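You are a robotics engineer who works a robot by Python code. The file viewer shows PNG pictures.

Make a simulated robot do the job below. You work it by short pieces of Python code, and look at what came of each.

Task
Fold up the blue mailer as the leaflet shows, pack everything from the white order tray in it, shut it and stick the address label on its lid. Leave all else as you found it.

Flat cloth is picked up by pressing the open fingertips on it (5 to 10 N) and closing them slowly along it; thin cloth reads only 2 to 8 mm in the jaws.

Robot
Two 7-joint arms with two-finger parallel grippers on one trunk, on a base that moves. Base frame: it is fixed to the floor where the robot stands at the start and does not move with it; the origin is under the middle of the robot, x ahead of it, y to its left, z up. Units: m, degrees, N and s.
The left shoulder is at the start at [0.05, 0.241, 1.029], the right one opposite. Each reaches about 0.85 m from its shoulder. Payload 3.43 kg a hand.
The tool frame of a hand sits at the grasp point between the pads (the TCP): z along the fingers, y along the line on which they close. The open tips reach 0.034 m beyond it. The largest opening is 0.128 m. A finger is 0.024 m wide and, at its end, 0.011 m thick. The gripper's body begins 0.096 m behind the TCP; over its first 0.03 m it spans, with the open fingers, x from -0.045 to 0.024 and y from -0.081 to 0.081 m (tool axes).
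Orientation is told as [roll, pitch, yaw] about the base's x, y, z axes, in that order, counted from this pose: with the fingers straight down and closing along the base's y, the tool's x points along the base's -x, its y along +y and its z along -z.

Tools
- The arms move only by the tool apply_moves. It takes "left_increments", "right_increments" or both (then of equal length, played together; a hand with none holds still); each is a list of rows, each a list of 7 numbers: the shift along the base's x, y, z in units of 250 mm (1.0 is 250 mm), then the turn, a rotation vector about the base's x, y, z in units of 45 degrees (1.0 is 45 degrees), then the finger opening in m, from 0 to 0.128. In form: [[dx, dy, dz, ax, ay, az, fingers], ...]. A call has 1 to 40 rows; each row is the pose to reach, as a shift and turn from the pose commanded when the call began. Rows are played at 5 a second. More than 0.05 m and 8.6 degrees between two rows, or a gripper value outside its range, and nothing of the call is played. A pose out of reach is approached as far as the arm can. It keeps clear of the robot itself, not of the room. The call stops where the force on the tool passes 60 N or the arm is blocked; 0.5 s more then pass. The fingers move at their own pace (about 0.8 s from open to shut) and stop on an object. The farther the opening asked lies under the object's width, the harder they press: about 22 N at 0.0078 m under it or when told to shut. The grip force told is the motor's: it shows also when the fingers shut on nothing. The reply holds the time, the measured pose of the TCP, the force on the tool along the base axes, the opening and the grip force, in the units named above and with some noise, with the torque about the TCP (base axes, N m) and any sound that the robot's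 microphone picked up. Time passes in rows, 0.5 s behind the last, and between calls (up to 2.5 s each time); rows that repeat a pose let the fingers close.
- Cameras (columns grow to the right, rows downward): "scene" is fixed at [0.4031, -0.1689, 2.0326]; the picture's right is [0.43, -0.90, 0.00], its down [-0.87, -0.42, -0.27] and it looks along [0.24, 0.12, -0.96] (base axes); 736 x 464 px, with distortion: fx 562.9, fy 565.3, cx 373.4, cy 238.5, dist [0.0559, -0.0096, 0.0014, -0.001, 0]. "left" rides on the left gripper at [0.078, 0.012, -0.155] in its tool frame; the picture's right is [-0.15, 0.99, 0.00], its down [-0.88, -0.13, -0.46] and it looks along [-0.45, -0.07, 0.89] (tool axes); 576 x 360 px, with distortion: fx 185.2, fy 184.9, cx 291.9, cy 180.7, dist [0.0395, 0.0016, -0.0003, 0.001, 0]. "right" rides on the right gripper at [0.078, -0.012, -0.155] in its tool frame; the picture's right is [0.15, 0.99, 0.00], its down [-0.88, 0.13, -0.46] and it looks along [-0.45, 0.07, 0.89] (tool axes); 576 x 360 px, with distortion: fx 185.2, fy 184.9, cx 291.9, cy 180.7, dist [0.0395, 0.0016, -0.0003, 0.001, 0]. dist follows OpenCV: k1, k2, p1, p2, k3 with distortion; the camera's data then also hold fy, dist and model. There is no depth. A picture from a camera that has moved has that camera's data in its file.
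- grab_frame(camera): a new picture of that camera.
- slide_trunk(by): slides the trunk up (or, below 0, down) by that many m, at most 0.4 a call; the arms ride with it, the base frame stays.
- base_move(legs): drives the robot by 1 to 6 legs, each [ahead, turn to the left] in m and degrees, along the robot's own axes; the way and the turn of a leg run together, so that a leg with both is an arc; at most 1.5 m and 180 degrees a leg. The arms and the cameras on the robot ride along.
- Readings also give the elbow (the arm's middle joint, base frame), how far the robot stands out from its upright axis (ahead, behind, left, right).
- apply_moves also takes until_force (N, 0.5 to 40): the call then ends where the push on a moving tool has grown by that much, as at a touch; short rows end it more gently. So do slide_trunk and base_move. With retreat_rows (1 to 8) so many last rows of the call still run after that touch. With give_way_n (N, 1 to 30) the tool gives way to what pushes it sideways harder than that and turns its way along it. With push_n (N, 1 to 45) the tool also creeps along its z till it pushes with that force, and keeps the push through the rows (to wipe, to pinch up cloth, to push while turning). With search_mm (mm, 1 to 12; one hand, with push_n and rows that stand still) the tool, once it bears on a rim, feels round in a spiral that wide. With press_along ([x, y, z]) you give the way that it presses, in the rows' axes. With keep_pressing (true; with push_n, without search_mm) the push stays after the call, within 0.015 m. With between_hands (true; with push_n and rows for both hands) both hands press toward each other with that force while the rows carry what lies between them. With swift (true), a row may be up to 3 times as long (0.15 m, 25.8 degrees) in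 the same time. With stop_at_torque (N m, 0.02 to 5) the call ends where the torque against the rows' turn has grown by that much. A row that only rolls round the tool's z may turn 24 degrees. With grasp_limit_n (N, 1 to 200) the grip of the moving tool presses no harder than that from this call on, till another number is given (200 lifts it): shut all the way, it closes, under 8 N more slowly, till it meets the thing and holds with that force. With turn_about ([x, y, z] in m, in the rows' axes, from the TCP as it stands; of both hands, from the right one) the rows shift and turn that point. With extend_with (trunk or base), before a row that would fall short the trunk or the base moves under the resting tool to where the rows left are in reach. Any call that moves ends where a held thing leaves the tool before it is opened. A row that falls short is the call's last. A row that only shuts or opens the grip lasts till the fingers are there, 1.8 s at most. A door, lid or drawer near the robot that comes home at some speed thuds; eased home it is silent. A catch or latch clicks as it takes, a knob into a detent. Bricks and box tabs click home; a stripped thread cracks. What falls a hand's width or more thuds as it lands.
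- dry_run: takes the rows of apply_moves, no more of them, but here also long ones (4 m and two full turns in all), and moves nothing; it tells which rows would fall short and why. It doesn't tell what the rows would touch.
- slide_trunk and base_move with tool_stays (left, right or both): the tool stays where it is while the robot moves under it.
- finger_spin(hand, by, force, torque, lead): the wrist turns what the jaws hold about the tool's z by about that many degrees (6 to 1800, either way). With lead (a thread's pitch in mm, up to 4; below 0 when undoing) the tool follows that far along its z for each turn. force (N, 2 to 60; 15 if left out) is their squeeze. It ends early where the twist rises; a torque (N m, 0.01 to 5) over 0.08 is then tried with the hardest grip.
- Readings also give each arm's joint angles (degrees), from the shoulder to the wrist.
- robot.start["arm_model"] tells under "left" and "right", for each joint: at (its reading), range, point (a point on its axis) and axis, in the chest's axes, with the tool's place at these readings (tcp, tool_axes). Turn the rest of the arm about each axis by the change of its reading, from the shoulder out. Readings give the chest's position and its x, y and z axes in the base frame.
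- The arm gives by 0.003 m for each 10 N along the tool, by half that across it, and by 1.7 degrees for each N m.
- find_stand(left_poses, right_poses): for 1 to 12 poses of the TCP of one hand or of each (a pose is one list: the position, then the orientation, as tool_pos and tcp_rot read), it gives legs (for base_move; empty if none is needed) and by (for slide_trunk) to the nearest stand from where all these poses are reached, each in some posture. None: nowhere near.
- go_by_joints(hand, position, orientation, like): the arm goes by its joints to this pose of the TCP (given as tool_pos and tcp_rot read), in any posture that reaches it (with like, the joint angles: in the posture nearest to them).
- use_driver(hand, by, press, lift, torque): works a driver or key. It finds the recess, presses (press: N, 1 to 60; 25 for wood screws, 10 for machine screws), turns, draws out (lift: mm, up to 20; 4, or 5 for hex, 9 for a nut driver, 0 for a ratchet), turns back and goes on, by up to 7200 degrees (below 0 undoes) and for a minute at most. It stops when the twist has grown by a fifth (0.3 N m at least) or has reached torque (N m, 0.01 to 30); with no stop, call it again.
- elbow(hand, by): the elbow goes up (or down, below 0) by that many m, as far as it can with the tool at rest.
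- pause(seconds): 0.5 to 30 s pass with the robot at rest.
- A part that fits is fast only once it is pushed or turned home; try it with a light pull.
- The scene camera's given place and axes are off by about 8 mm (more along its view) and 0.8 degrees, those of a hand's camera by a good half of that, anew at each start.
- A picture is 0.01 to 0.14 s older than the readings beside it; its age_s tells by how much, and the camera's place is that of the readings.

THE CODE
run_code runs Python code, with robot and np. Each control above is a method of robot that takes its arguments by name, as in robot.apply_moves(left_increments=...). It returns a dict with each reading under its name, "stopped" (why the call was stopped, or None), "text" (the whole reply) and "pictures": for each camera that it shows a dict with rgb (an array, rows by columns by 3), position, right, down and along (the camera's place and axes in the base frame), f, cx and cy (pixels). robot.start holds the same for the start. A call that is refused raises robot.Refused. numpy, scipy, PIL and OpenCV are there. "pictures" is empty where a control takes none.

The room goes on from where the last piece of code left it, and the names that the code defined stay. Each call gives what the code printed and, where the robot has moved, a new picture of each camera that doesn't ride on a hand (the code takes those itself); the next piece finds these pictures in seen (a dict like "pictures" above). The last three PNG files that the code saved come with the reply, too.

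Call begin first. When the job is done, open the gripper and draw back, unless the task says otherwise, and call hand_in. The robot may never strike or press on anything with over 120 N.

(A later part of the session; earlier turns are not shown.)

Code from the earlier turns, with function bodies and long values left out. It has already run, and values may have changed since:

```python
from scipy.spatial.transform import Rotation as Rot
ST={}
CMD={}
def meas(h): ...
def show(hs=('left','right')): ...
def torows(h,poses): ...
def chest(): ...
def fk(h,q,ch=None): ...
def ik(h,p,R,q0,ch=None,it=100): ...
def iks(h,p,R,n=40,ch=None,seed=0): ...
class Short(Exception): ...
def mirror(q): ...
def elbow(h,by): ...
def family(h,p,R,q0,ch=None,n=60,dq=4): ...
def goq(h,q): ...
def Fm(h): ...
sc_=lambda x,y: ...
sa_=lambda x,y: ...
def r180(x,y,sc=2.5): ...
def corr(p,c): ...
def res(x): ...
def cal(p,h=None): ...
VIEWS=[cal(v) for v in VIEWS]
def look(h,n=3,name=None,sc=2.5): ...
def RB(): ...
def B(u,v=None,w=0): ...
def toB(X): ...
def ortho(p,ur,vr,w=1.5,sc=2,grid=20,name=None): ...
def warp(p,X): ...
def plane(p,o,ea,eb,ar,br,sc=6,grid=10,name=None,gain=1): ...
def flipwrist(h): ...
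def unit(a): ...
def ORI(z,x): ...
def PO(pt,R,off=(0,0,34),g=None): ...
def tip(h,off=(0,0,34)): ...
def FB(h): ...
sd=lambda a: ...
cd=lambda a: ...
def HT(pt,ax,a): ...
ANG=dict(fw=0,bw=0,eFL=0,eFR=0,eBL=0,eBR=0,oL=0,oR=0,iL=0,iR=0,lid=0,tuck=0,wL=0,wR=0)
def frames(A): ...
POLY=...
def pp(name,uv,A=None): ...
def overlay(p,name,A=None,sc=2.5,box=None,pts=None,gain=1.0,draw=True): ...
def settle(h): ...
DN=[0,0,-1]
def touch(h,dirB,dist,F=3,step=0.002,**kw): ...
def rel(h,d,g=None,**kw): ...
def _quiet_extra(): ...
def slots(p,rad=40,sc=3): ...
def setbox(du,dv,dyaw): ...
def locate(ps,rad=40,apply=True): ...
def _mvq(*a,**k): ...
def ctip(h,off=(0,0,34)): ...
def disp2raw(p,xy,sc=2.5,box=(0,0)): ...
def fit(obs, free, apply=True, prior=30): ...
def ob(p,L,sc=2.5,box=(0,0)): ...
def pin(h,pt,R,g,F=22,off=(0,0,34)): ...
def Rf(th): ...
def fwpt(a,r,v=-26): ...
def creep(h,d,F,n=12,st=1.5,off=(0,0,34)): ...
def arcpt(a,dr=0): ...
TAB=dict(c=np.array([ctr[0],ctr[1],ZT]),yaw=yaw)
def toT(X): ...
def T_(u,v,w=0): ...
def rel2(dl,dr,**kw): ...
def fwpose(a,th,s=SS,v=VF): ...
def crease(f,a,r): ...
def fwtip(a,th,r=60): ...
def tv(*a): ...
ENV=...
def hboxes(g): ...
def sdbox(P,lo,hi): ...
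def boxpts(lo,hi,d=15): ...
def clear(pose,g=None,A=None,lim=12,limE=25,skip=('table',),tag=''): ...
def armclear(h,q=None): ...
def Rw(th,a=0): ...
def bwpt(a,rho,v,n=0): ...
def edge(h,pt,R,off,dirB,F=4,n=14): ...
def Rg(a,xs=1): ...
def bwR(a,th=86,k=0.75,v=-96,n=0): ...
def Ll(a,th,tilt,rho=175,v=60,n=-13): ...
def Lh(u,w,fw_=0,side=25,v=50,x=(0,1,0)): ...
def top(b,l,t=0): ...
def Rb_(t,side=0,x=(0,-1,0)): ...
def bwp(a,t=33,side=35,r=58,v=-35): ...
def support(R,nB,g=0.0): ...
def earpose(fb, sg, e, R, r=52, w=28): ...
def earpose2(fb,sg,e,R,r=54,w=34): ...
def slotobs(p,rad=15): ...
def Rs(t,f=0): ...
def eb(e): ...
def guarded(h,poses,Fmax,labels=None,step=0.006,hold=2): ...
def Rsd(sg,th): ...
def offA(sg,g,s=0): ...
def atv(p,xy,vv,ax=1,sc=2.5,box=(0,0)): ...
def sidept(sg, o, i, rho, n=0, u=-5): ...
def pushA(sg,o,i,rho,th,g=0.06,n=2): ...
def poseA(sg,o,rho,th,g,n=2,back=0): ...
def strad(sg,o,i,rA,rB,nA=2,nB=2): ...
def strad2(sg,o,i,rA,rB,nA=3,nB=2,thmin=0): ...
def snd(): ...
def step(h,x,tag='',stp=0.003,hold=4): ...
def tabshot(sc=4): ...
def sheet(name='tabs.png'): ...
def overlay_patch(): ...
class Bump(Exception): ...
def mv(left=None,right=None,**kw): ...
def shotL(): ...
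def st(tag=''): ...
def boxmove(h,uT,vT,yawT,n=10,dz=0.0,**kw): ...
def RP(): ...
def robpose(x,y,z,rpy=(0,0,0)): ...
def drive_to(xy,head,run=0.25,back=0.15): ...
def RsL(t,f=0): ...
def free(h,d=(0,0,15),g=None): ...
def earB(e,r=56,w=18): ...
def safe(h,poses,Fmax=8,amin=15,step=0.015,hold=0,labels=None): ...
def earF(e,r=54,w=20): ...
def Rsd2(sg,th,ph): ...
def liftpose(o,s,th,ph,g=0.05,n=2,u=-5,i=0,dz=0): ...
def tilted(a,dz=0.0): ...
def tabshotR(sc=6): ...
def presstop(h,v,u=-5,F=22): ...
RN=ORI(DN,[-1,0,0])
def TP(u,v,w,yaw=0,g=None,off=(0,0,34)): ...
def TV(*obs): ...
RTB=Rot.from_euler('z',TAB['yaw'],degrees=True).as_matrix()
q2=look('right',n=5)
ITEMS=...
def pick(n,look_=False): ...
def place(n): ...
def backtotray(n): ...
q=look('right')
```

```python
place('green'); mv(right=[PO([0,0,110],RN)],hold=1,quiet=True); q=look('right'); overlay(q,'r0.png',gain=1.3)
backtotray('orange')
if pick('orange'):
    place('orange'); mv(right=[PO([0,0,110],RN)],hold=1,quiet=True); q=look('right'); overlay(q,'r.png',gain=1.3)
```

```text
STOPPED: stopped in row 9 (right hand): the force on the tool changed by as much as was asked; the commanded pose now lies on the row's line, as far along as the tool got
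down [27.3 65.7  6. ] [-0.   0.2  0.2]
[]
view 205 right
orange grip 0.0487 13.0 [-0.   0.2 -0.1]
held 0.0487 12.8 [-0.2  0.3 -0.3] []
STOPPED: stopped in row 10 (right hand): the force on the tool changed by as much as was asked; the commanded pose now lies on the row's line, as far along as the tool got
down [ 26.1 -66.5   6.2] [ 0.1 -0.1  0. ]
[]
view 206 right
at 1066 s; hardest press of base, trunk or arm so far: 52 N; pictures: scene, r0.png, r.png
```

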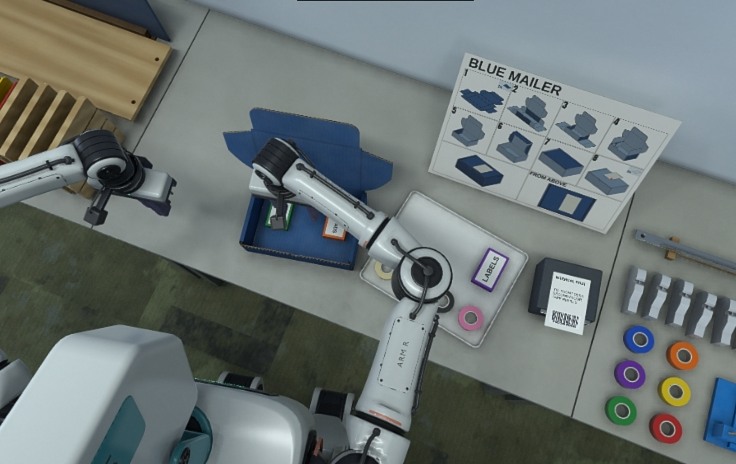

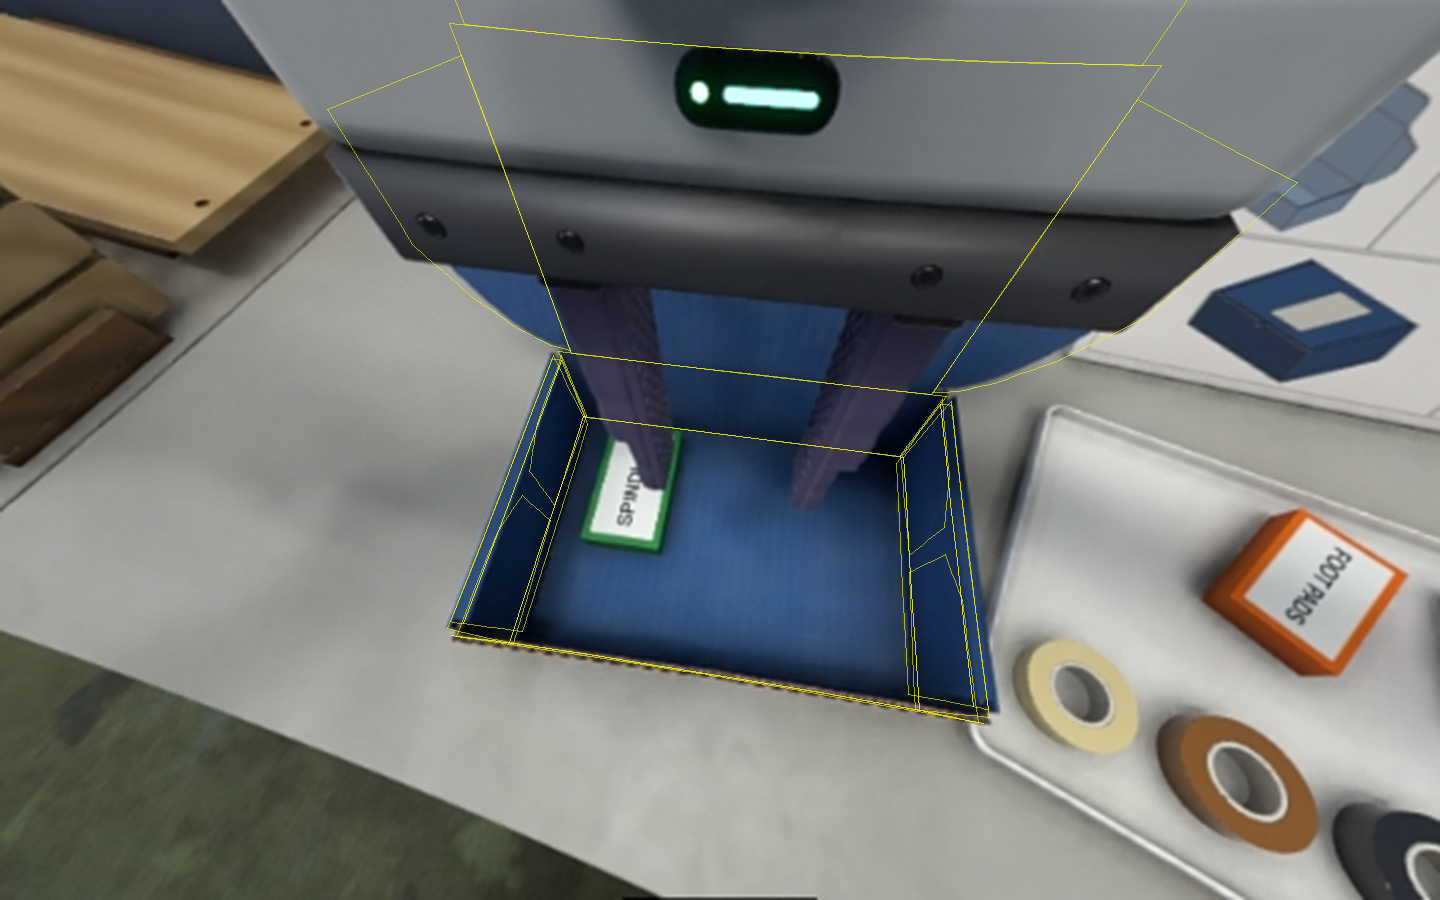

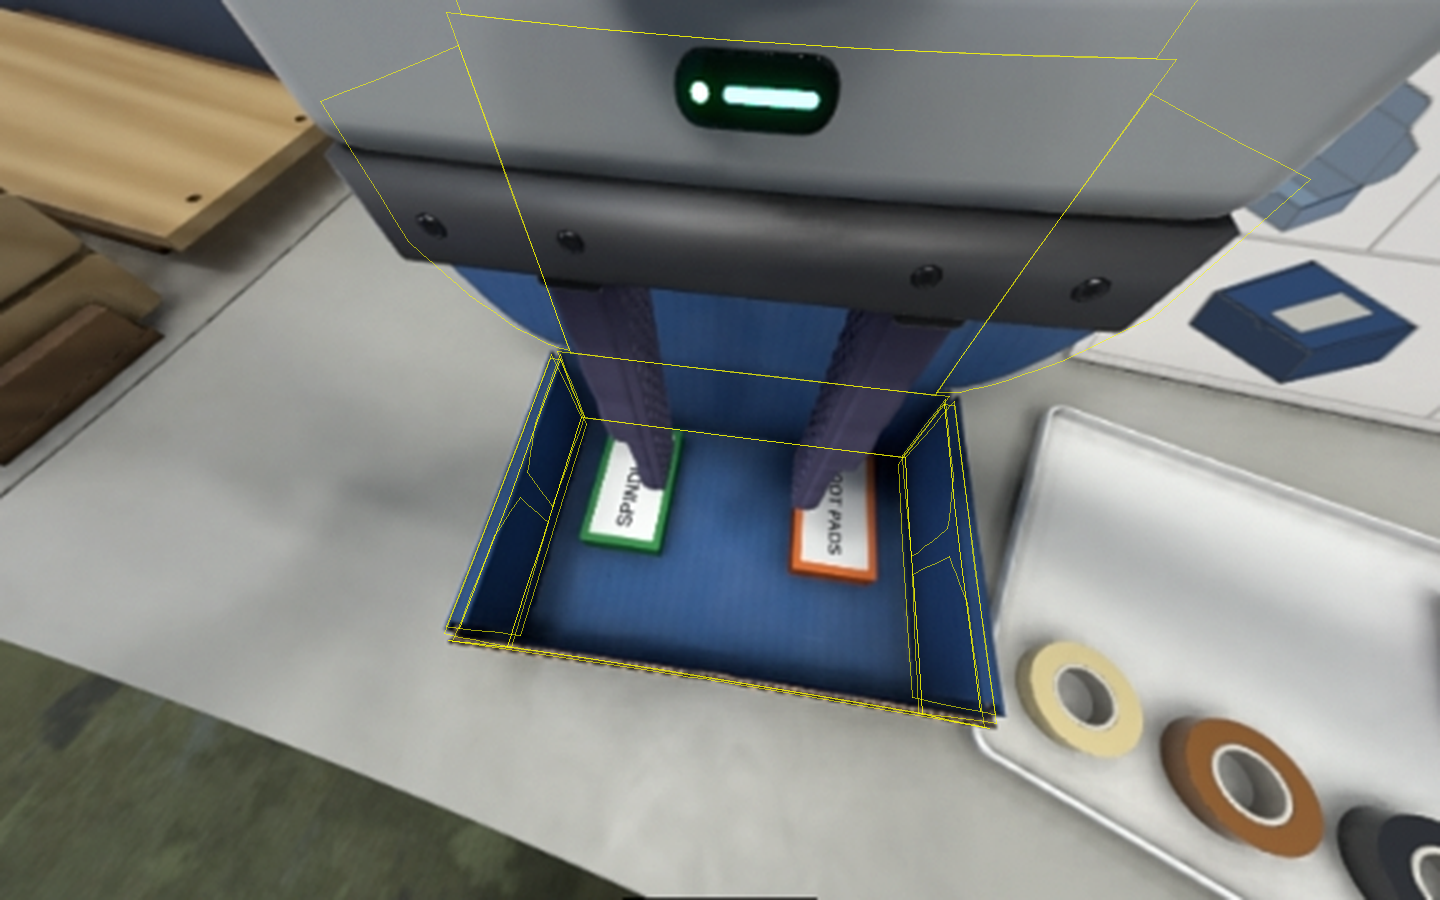

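```python
backtotray('purple')
if pick('purple'):
    place('purple'); q=look('right'); overlay(q,'r0.png',gain=1.3,draw=False,box=(150,110,450,320),sc=3.5)
    backtotray('beige'); ITEMS['beige']['op']=8
    ok=pick('beige',True); q=look('right'); overlay(q,'r.png',draw=False,box=(150,110,450,320),sc=3.5)
```

```text
purple grip 0.0495 13.1 [-0.   0.3  0. ]
held 0.0495 12.9 [-0.3 -0.1  0.1] []
STOPPED: stopped in row 10 (right hand): the force on the tool changed by as much as was asked; the commanded pose now lies on the row's line, as far along as the tool got
down [11.7  2.3  5.6] [0.3 0.2 0.3]
[]
view 207 right
view 208 right
beige grip 0.0512 13.0 [-0.1  0.1 -0.1]
held 0.0512 12.6 [-0.4 -0.2 -0.3] []
view 209 right
at 1104 s; hardest press of base, trunk or arm so far: 52 N; pictures: scene, r0.png, pre.png, r.png
```

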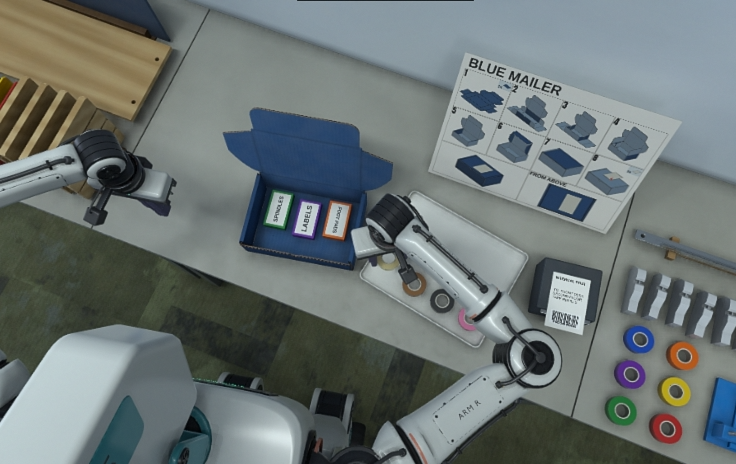

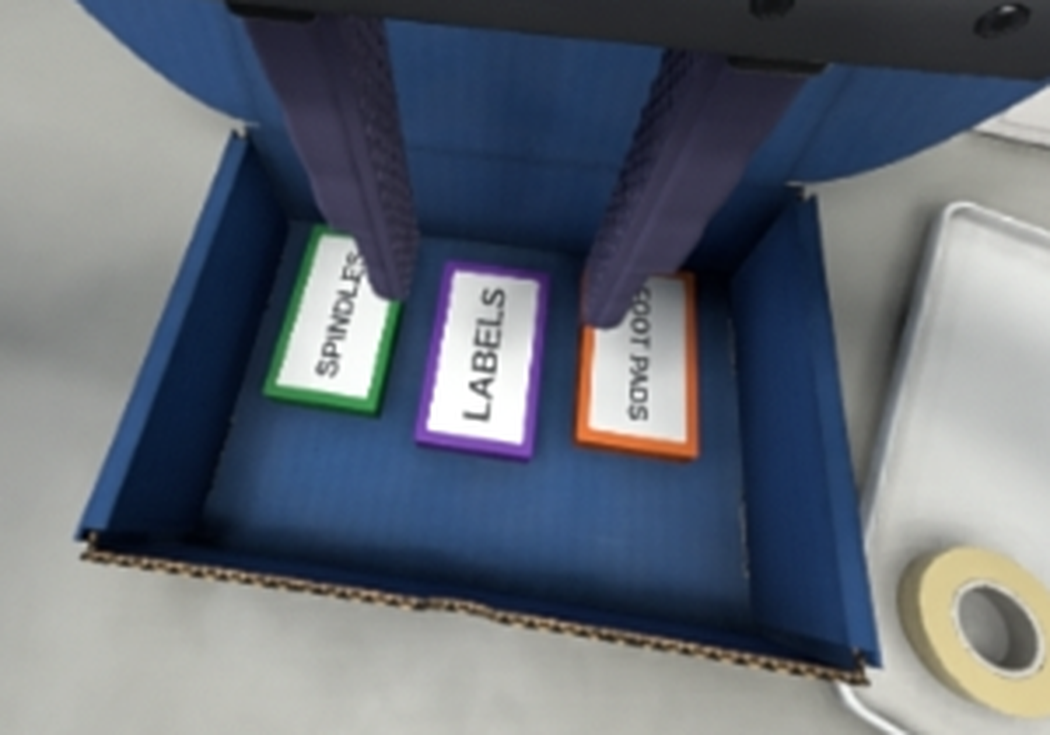

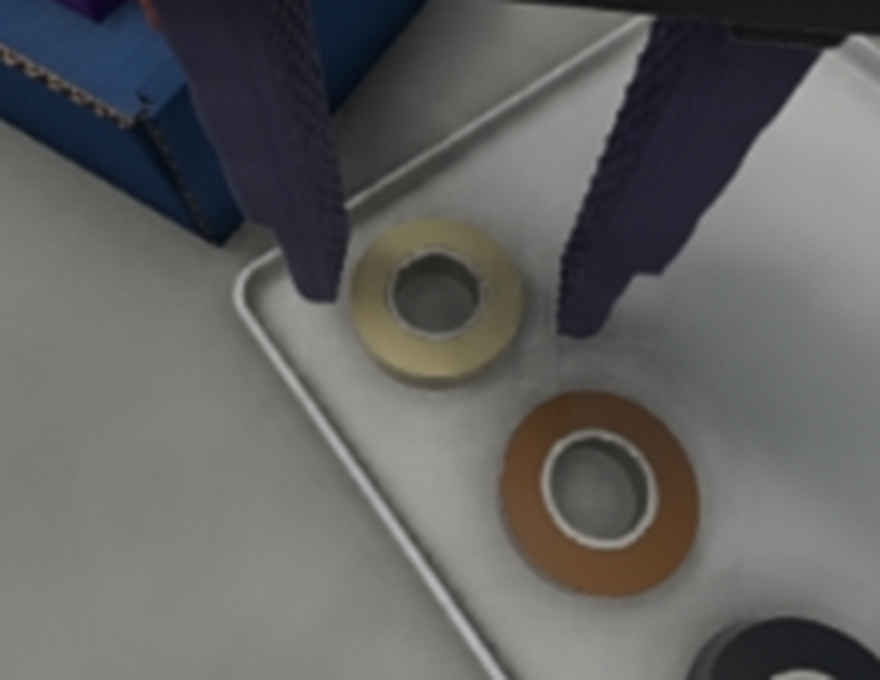

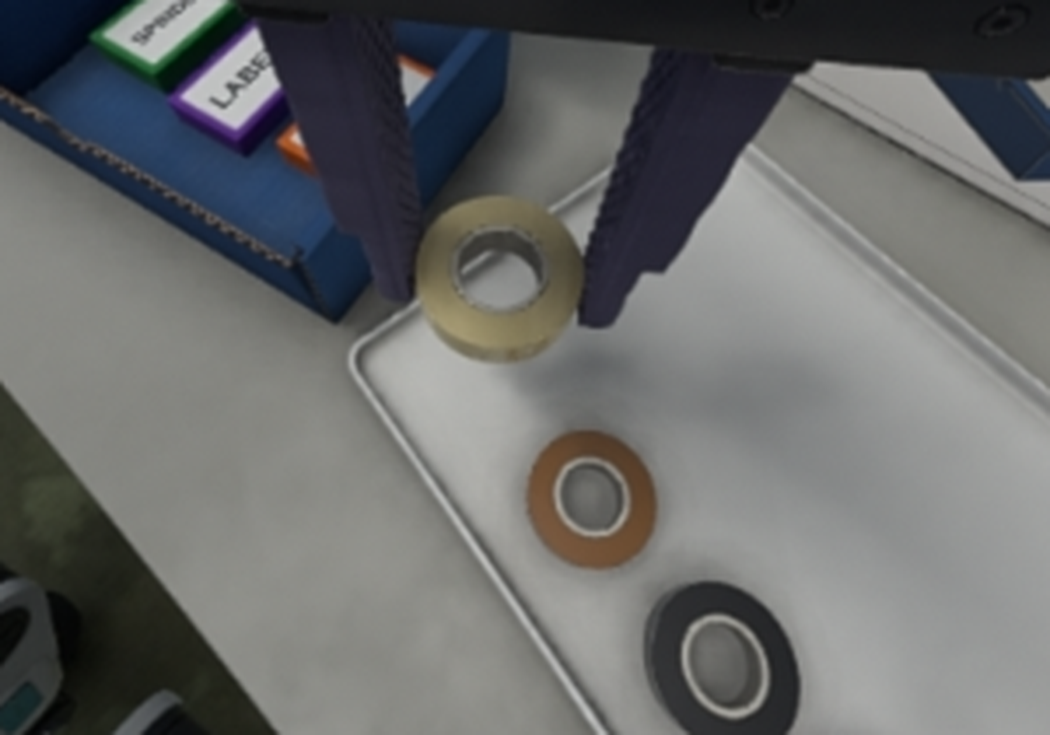

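```python
place('beige')
backtotray('brown'); ITEMS['brown']['op']=8
if pick('brown'): place('brown')
mv(right=[PO([0,0,110],RN)],hold=1,quiet=True); q=look('right'); overlay(q,'r.png',gain=1.3,draw=False,box=(150,110,450,320),sc=3.5)
```

```text
STOPPED: stopped in row 8 (right hand): the force on the tool changed by as much as was asked; the commanded pose now lies on the row's line, as far along as the tool got
down [24.3 61.4 23.6] [-1.2  0.7  0. ]
[]
brown grip 0.0503 10.8 [ 0.1  0.  -0.3]
held 0.0503 11.1 [-0.  -0.5  0.6] []
STOPPED: stopped in row 11 (right hand): the force on the tool changed by as much as was asked; the commanded pose now lies on the row's line, as far along as the tool got
down [ 26.3 -62.   24.1] [0.5 0.4 0.5]
!! off right 0.0048 0.3
[]
view 210 right
at 1141 s; hardest press of base, trunk or arm so far: 52 N; pictures: scene, r.png
```

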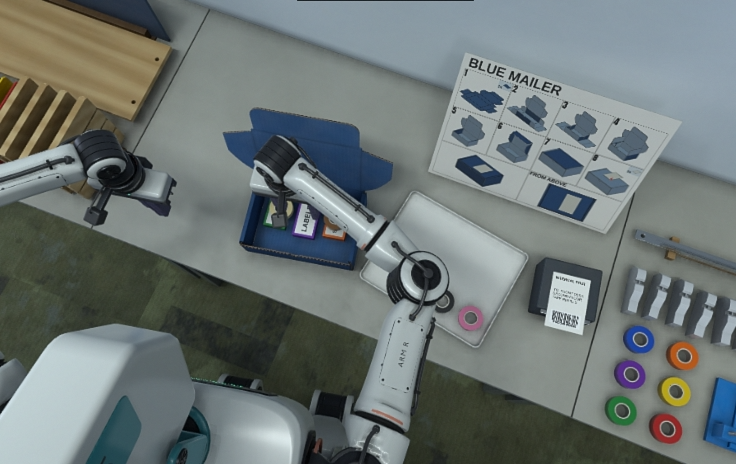

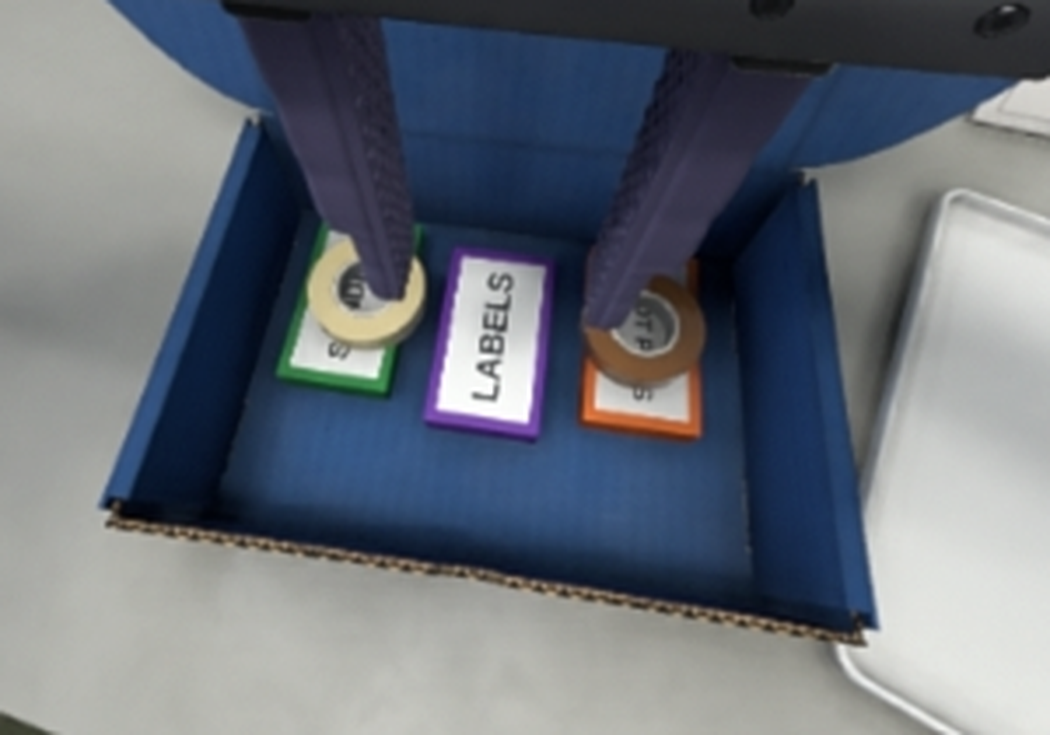

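```python
ITEMS['black'].update(to=(-6,1),base=22,op=8); ITEMS['pink'].update(to=(-6,1),base=39,op=8)
backtotray('black')
if pick('black'):
    place('black'); q=look('right'); overlay(q,'r0.png',gain=1.3,draw=False,box=(150,110,450,320),sc=3.5)
    backtotray('pink')
    ok=pick('pink'); q=look('right'); overlay(q,'r.png',draw=False)
```

```text
black grip 0.0506 10.9 [ 0.1 -0.3  0.1]
held 0.0506 11.0 [ 0.1 -0.2  0.2] []
STOPPED: stopped in row 10 (right hand): the force on the tool changed by as much as was asked; the commanded pose now lies on the row's line, as far along as the tool got
down [-4.7  2.1 23.8] [-1.6  0.6  0.2]
[]
view 211 right
pink grip 0.0513 13.1 [-0.1  0.1 -0.3]
held 0.0513 12.7 [-0.2  0.1  0.4] []
view 212 right
at 1178 s; hardest press of base, trunk or arm so far: 52 N; pictures: scene, r0.png, r.png
```

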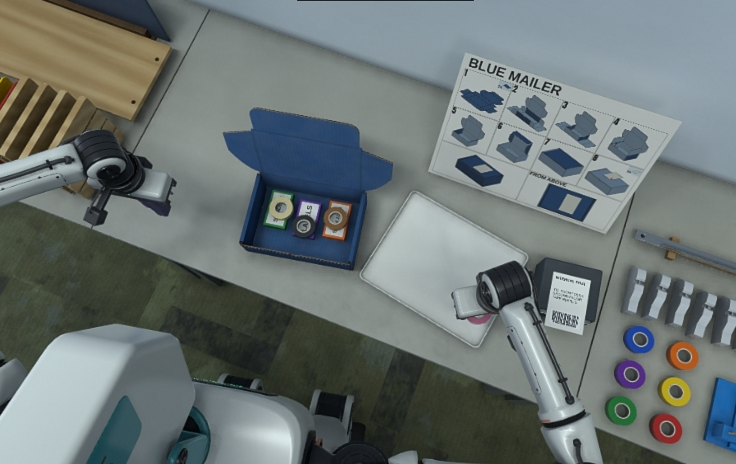

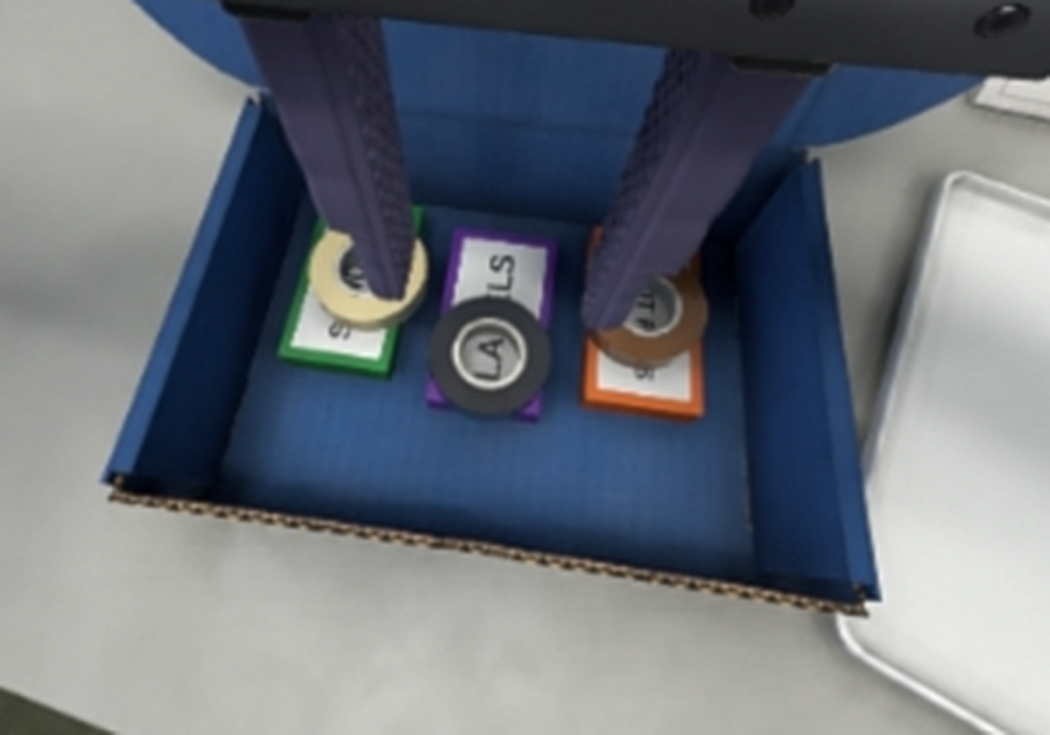

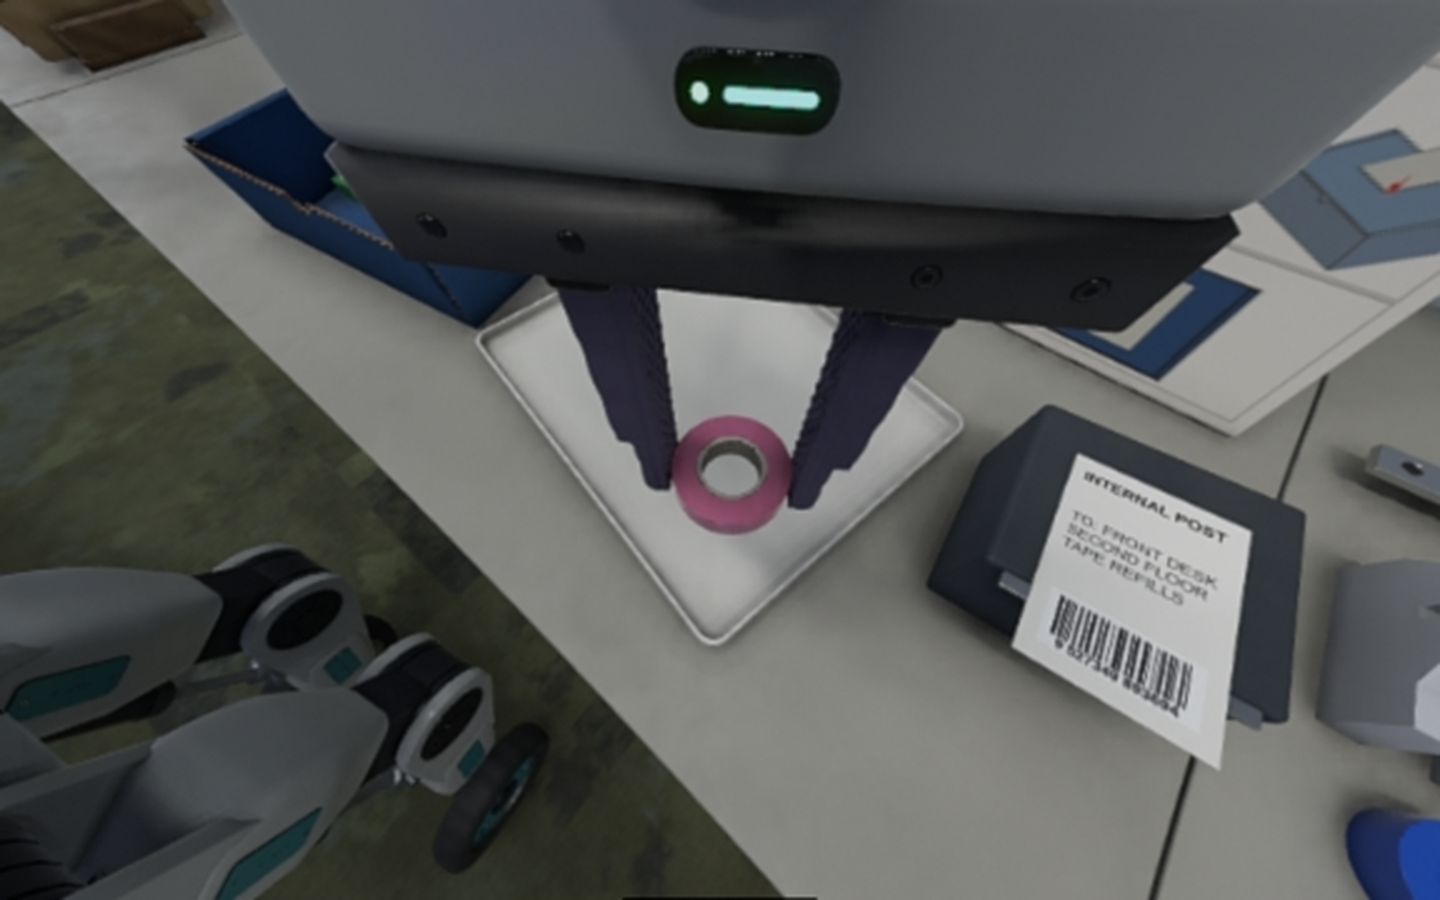

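```python
place('pink'); q=look('right'); overlay(q,'r0.png',gain=1.3,draw=False,box=(150,110,450,320),sc=3.5)
mv(right=[PO([-60,-230,130],RN,g=0.0)],hold=2,quiet=True)
p=look('left'); overlay(p,'l.png',gain=1.2)
s=look('scene',n=8); overlay(s,'leaf.png',sc=5,box=(425,45,690,240),draw=False)
```

```text
STOPPED: stopped in row 11 (right hand): the force on the tool changed by as much as was asked; the commanded pose now lies on the row's line, as far along as the tool got
down [-7.3 -0.8 38.7] [0.  0.1 0. ]
[]
view 213 right
view 214 left
view 215 scene
at 1193 s; hardest press of base, trunk or arm so far: 52 N; pictures: scene, r0.png, l.png, leaf.png
```

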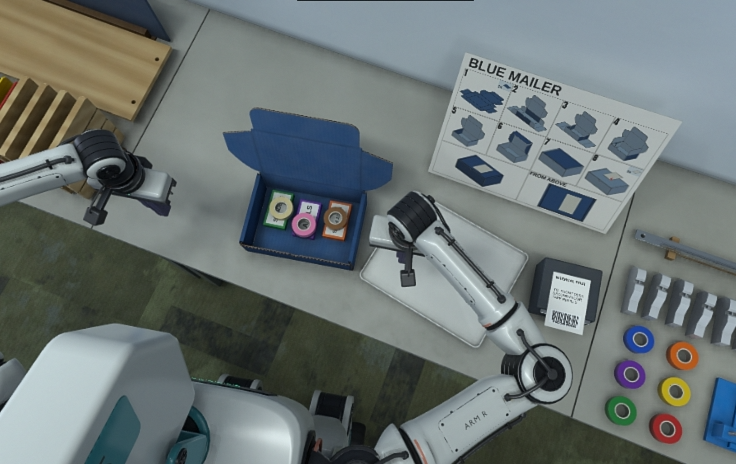

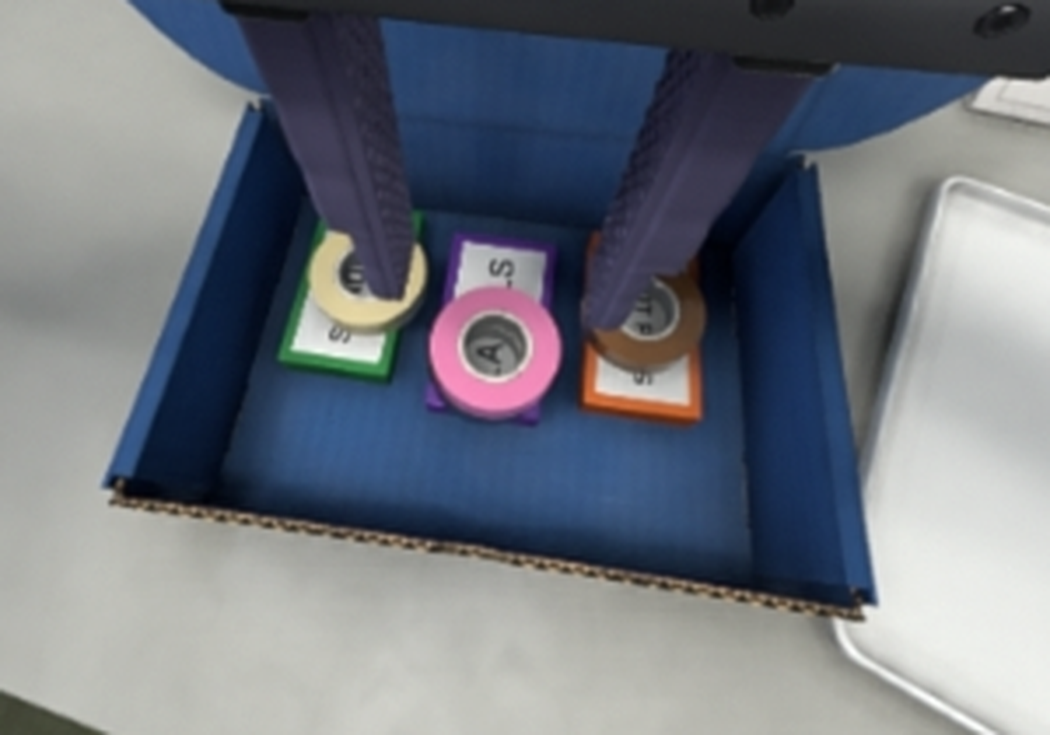

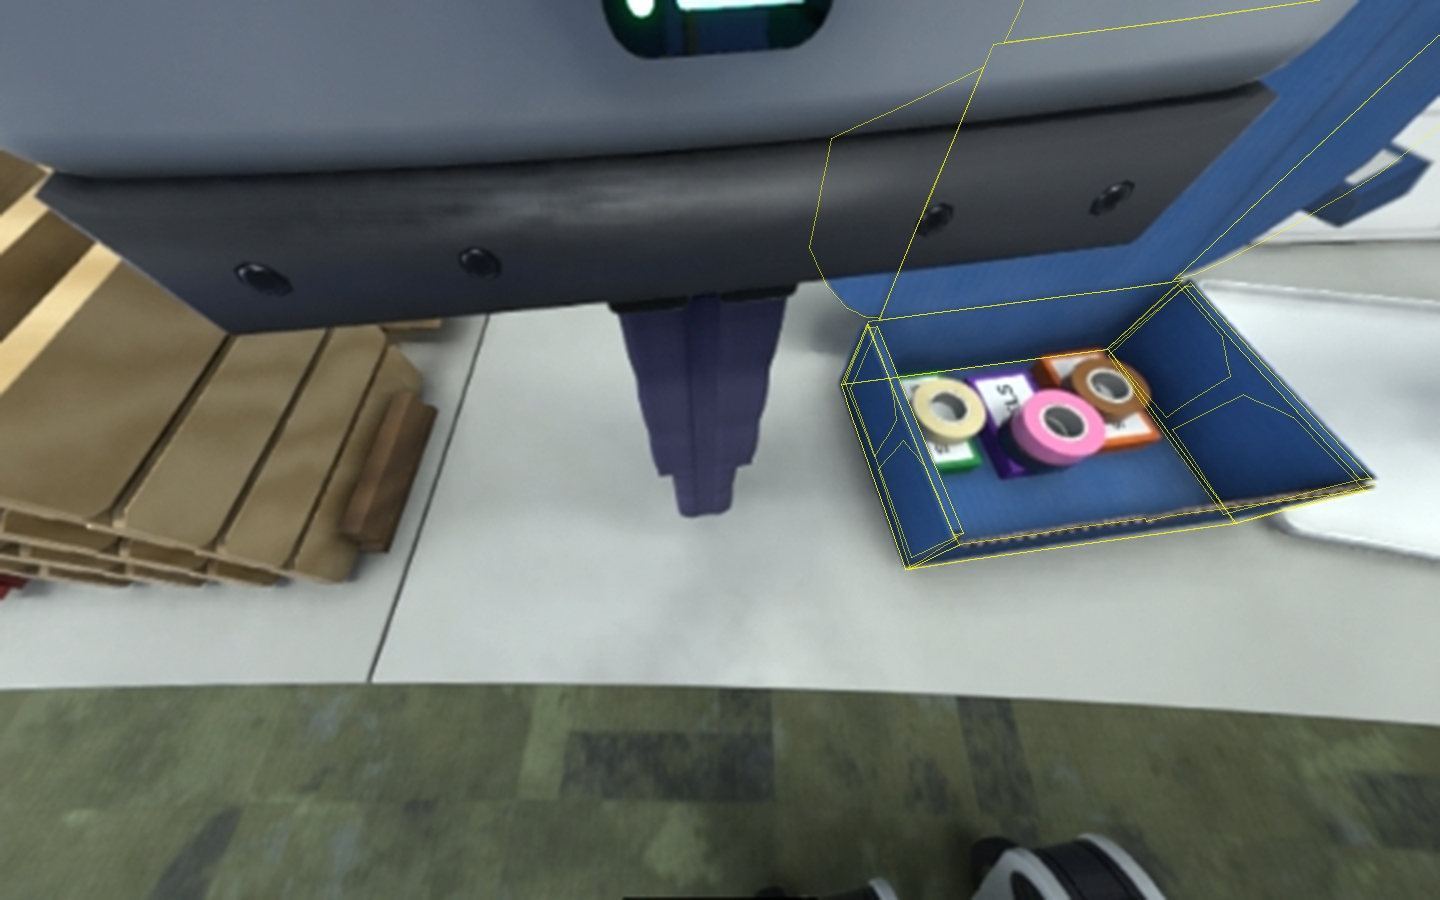

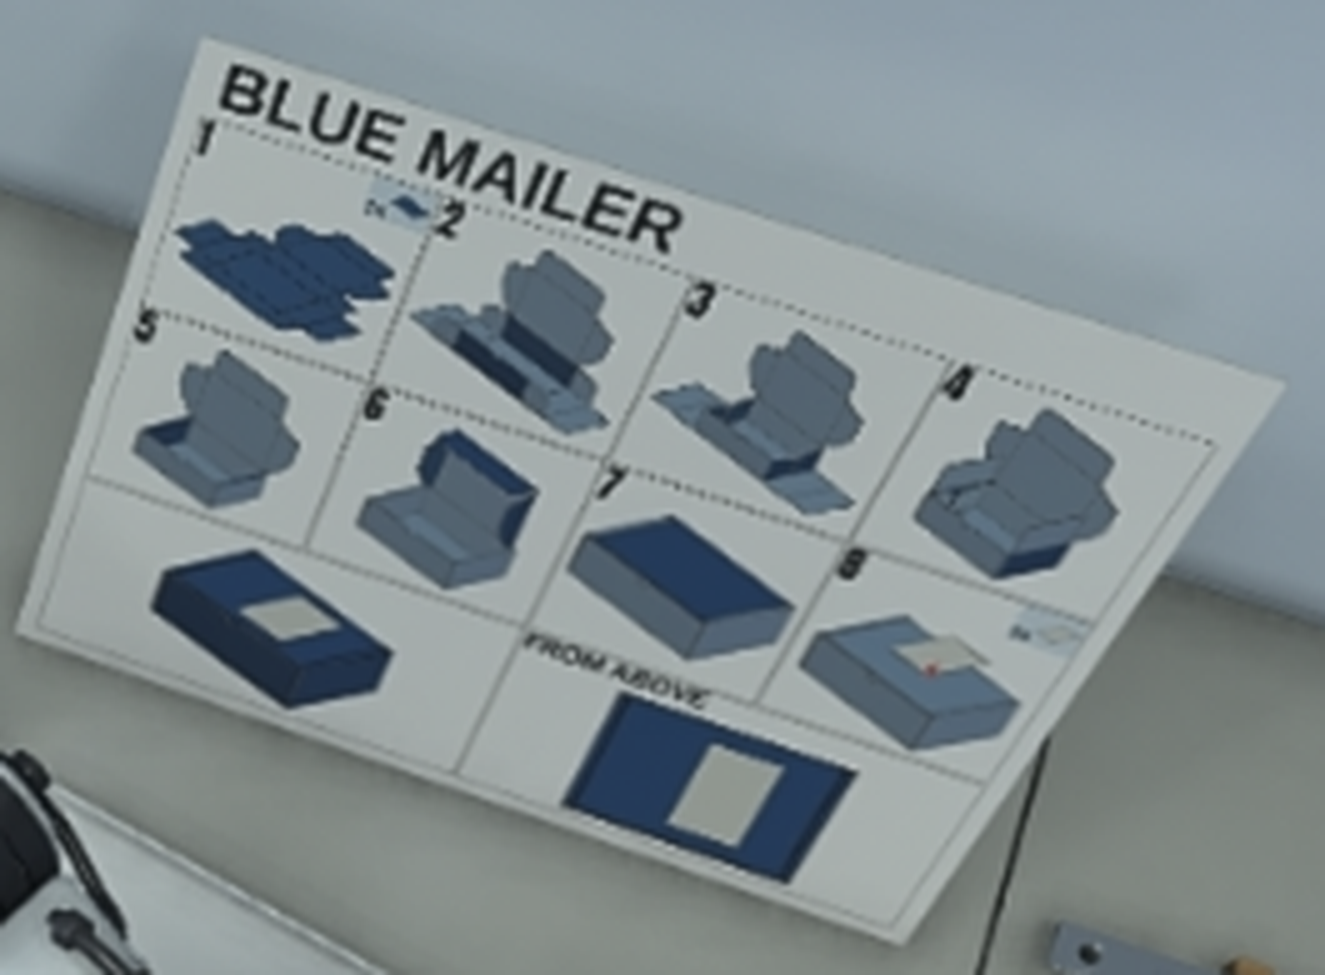

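```python
def flat(name,pt,z,x,A=None,g=None,off=(0,0,34)):
    T=frames(A or ANG)[name]; R=ORI(T[:3,:3]@np.array(z,float),T[:3,:3]@np.array(x,float))
    return PO((T@np.r_[pt,1.0])[:3],R,off,g)
def tuckgrip(t,vt=-68,r=42,g=None,lid=None,ph=0):
    A=dict(ANG,tuck=t); 
    if lid is not None: A['lid']=lid
    return flat('tuck',[308+r,vt,1.0],[-sd(ph),cd(ph),0],[cd(ph),sd(ph),0],A,g)
RN=ORI(DN,[-1,0,0])
pre=tuckgrip(0,-150,g=0.04,ph=15)
for t in (0,50,100): clear(tuckgrip(t,g=0.003,ph=15),A=dict(ANG,tuck=t),tag='t%d'%t)
mid=PO([20,-250,230],ORI([0,sd(45),-cd(45)],[-1,-0.3,0.3]),g=0.04)
mv(right=[mid,pre,tuckgrip(0,ph=15)]+[tuckgrip(t,ph=15) for t in (25,50,75,102)],dry=True)
mv(left=[PO([-40,117,110],RN,g=0.03),PO([-40,117,35],RN,g=0.03)],dry=True); show()
```

```text
t0 {'f+/tuck': 1, 'f-/tuck': 1, 'F+/tuck': 8, 'F-/tuck': 8}
t50 {'f+/tuck': 1, 'f-/tuck': 1, 'F+/tuck': 8, 'F-/tuck': 8}
t100 {'f+/tuck': 2, 'f-/tuck': 1, 'F+/tuck': 8, 'F-/tuck': 8}
dry 40 every row is in reach
dry 8 every row is in reach
L p [0.5502 0.3775 0.9852] rpy [0.3, 0.1, 14.6] F [-0.2, 0.1, -0.9] T [0.01, -0.01, 0.01] w 0.0 gf 15.8 J [121, 45, -123, 105, 109, -76, 50]
R p [ 0.6764 -0.0934  0.9651] rpy [0.2, 0.2, 14.8] F [-1.0, 0.8, -0.3] T [-0.01, 0.01, -0.01] w 0.0002 gf 17.1 J [77, 54, -70, 108, 86, -101, 54]
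at 1193 s; hardest press of base, trunk or arm so far: 52 N; pictures: scene
```

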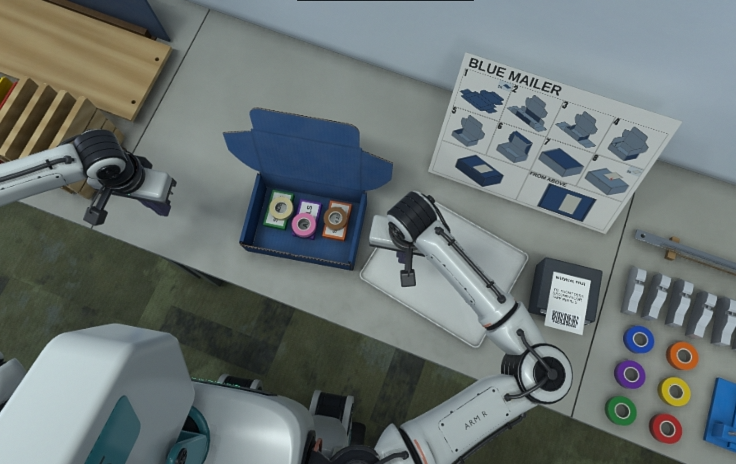

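```python
def wallpin(h,u=-40,F=12):
    sg=1 if h=='left' else -1; RN=ORI(DN,[-1,0,0]); v=116.5 if sg>0 else -118.5
    mv(**{h:[PO([u,v,110],RN,g=0.03)]},hold=1,quiet=True); mv(**{h:[PO([u,v,36],RN,g=0.03)]},step=0.015,hold=1,quiet=True)
    rel(h,[0,0,0],g=0.0,hold=5,quiet=True)
    for k in range(6):
        rel(h,[0,0,-1.5],hold=1,quiet=True)
        if FB(h)[2]>F-1: break
    print('wallpin',h,tip(h).round(1),FB(h).round(1),ST[h+'_width'],snd())
wallpin('left')
ok=safe('right',[mid,pre],step=0.025,amin=25); show(['right'])
q=look('right'); overlay(q,'r.png',gain=1.2); p=look('left'); overlay(p,'l.png',gain=1.2)
```

```text
wallpin left [-40.6 113.   36.5] [-0.7  0.7 15.2] 0.009 []
0 [  20.3 -248.6  229.9] [-0.7 -0.2  0.1] {} 
1 [  99.1 -151.1  269.9] [ 0.6  0.4 -0.3] {} 
R p [ 0.8182 -0.0086  1.0787] rpy [-16.2, 74.4, -91.0] F [0.5, 0.5, -0.3] T [0.04, 0.01, 0.0] w 0.0402 gf 0.0 J [74, 38, -58, 42, 140, -92, 99]
view 216 right
view 217 left
at 1206 s; hardest press of base, trunk or arm so far: 52 N; pictures: scene, r.png, l.png
```

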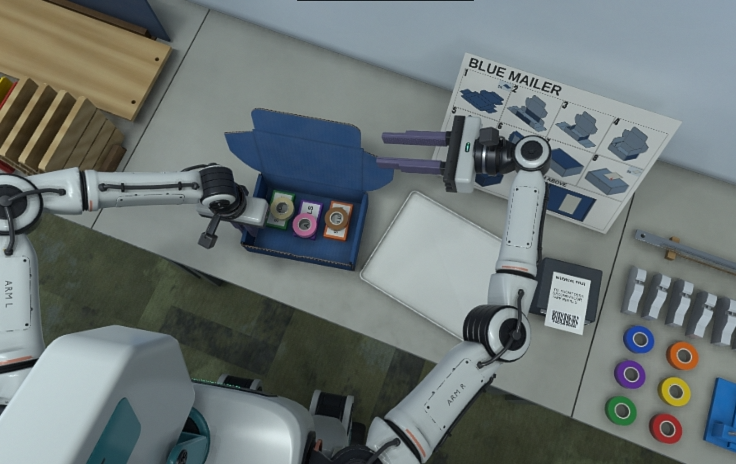

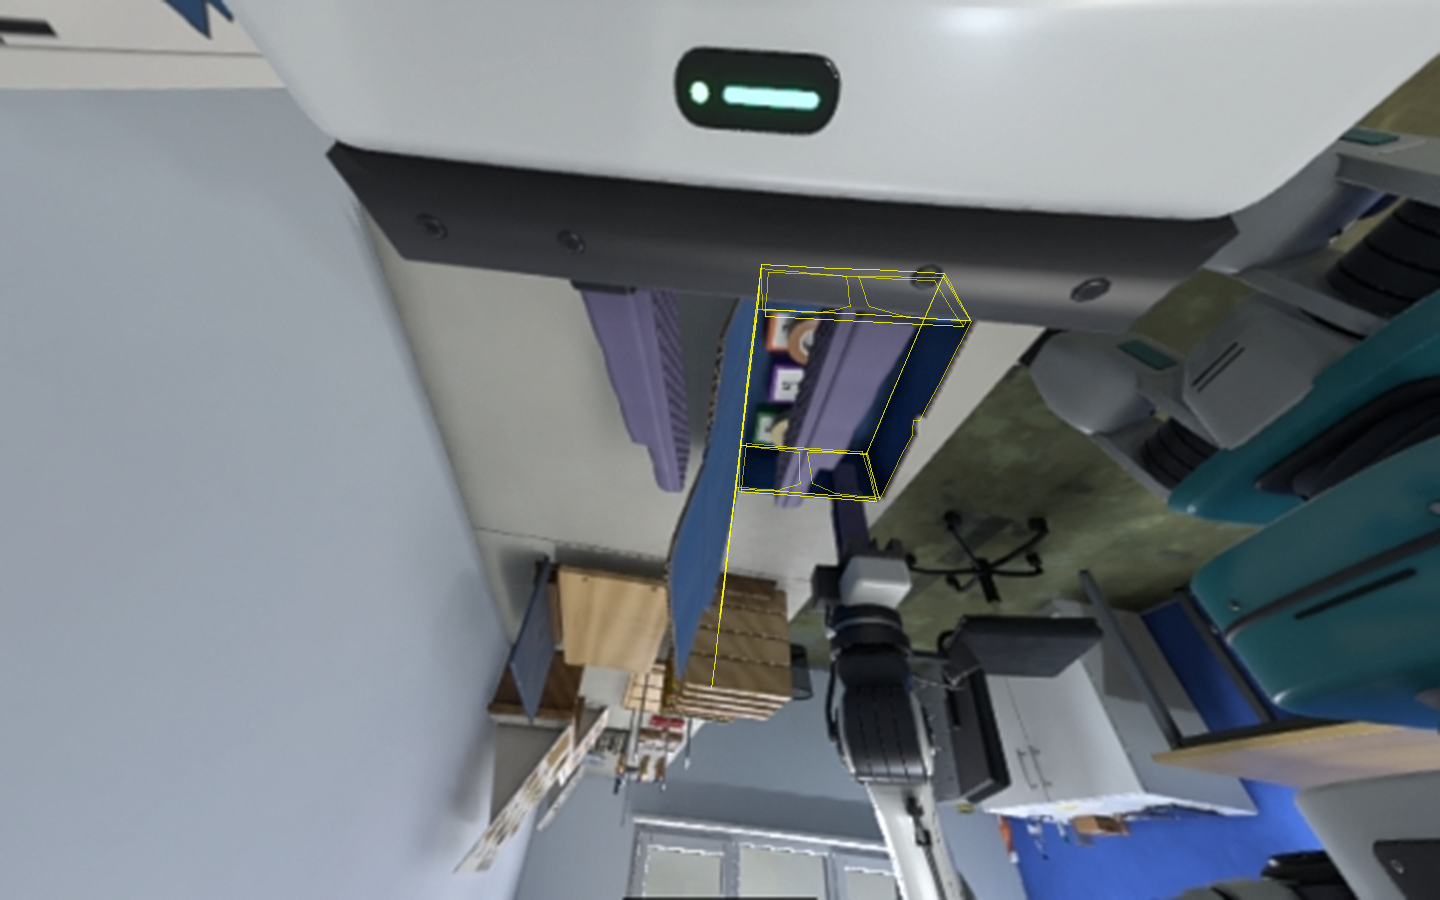

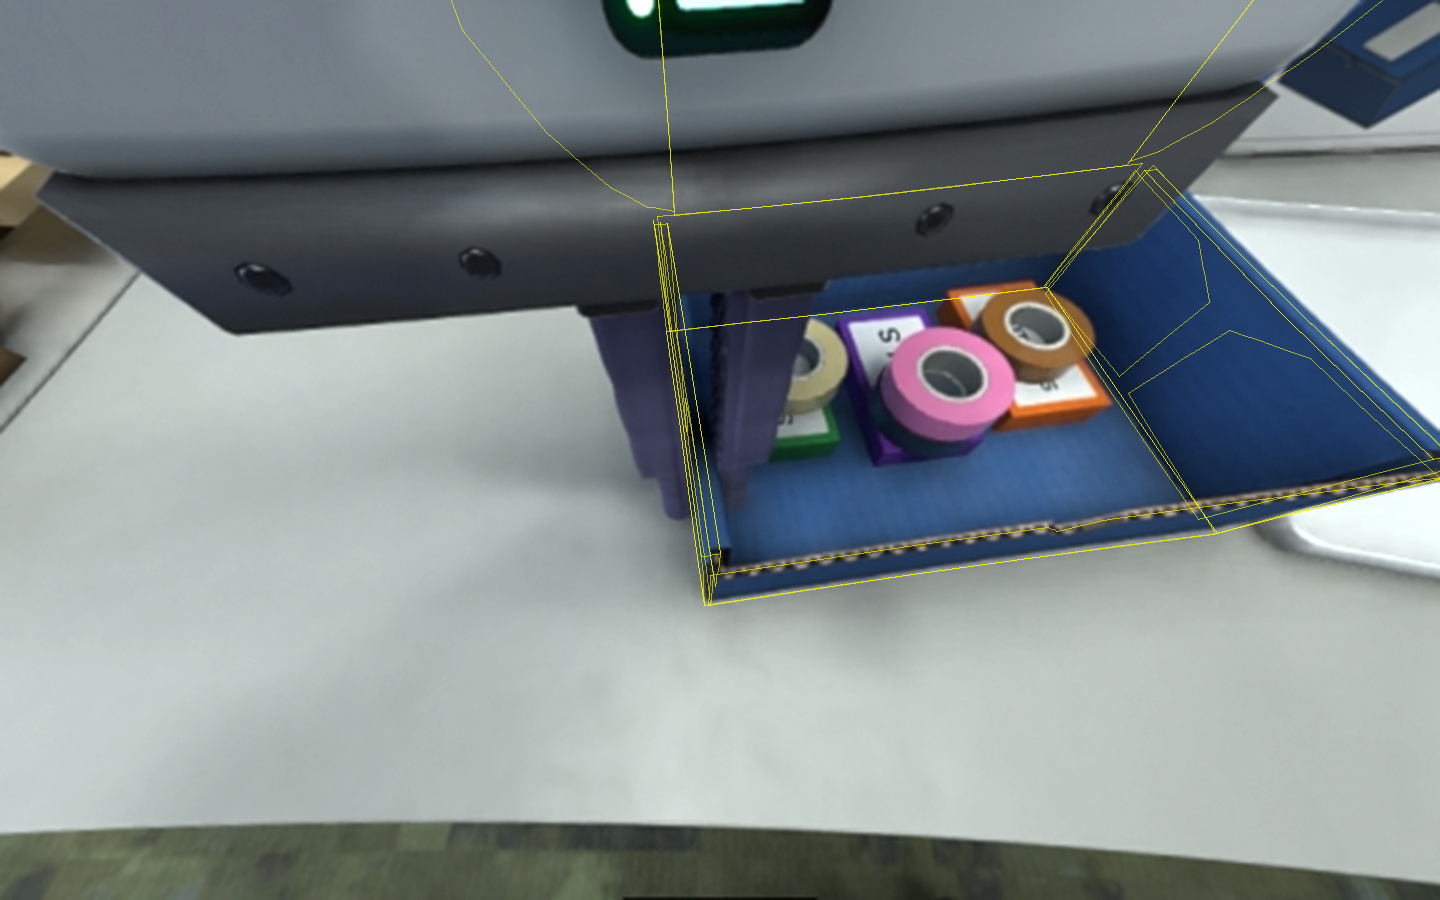

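```python
X,e=TV((204,(170,128)),(201,(297,107)),(202,(72,30))); print('lid top right',toB(X).round(1),e)
X2,e=TV((204,(200,160)),(201,(325,135)),(202,(78,34))); print('wing root',toB(X2).round(1),e)
print(POLY['lid'],POLY['tuck']); print(pp('lid',[(308,-110)]))
s=look('scene',n=4)
for lid in (-6,):
    overlay(s,'s.png',A=dict(ANG,lid=lid),sc=6,box=(205,90,415,280))
    overlay(VIEWS[204],'r0.png',A=dict(ANG,lid=lid),sc=4,box=(0,0,280,300))
    overlay(VIEWS[216],'r.png',A=dict(ANG,lid=lid),sc=6,box=(230,100,400,290))
```

```text
lid top right [137.4 -91.5 214.5] 3.990659670086473
wing root [ 115.8 -110.2  219.1] 0.7422806018728083
[(153, -110), (308, -110), (308, 110), (153, 110)] [(308, -105), (358, -105), (370, -99), (375, -86), (375, 86), (370, 99), (358, 105), (308, 105)]
[  94.6328 -110.      228.5224]
view 218 scene
at 1206 s; hardest press of base, trunk or arm so far: 52 N; pictures: s.png, r0.png, r.png
```

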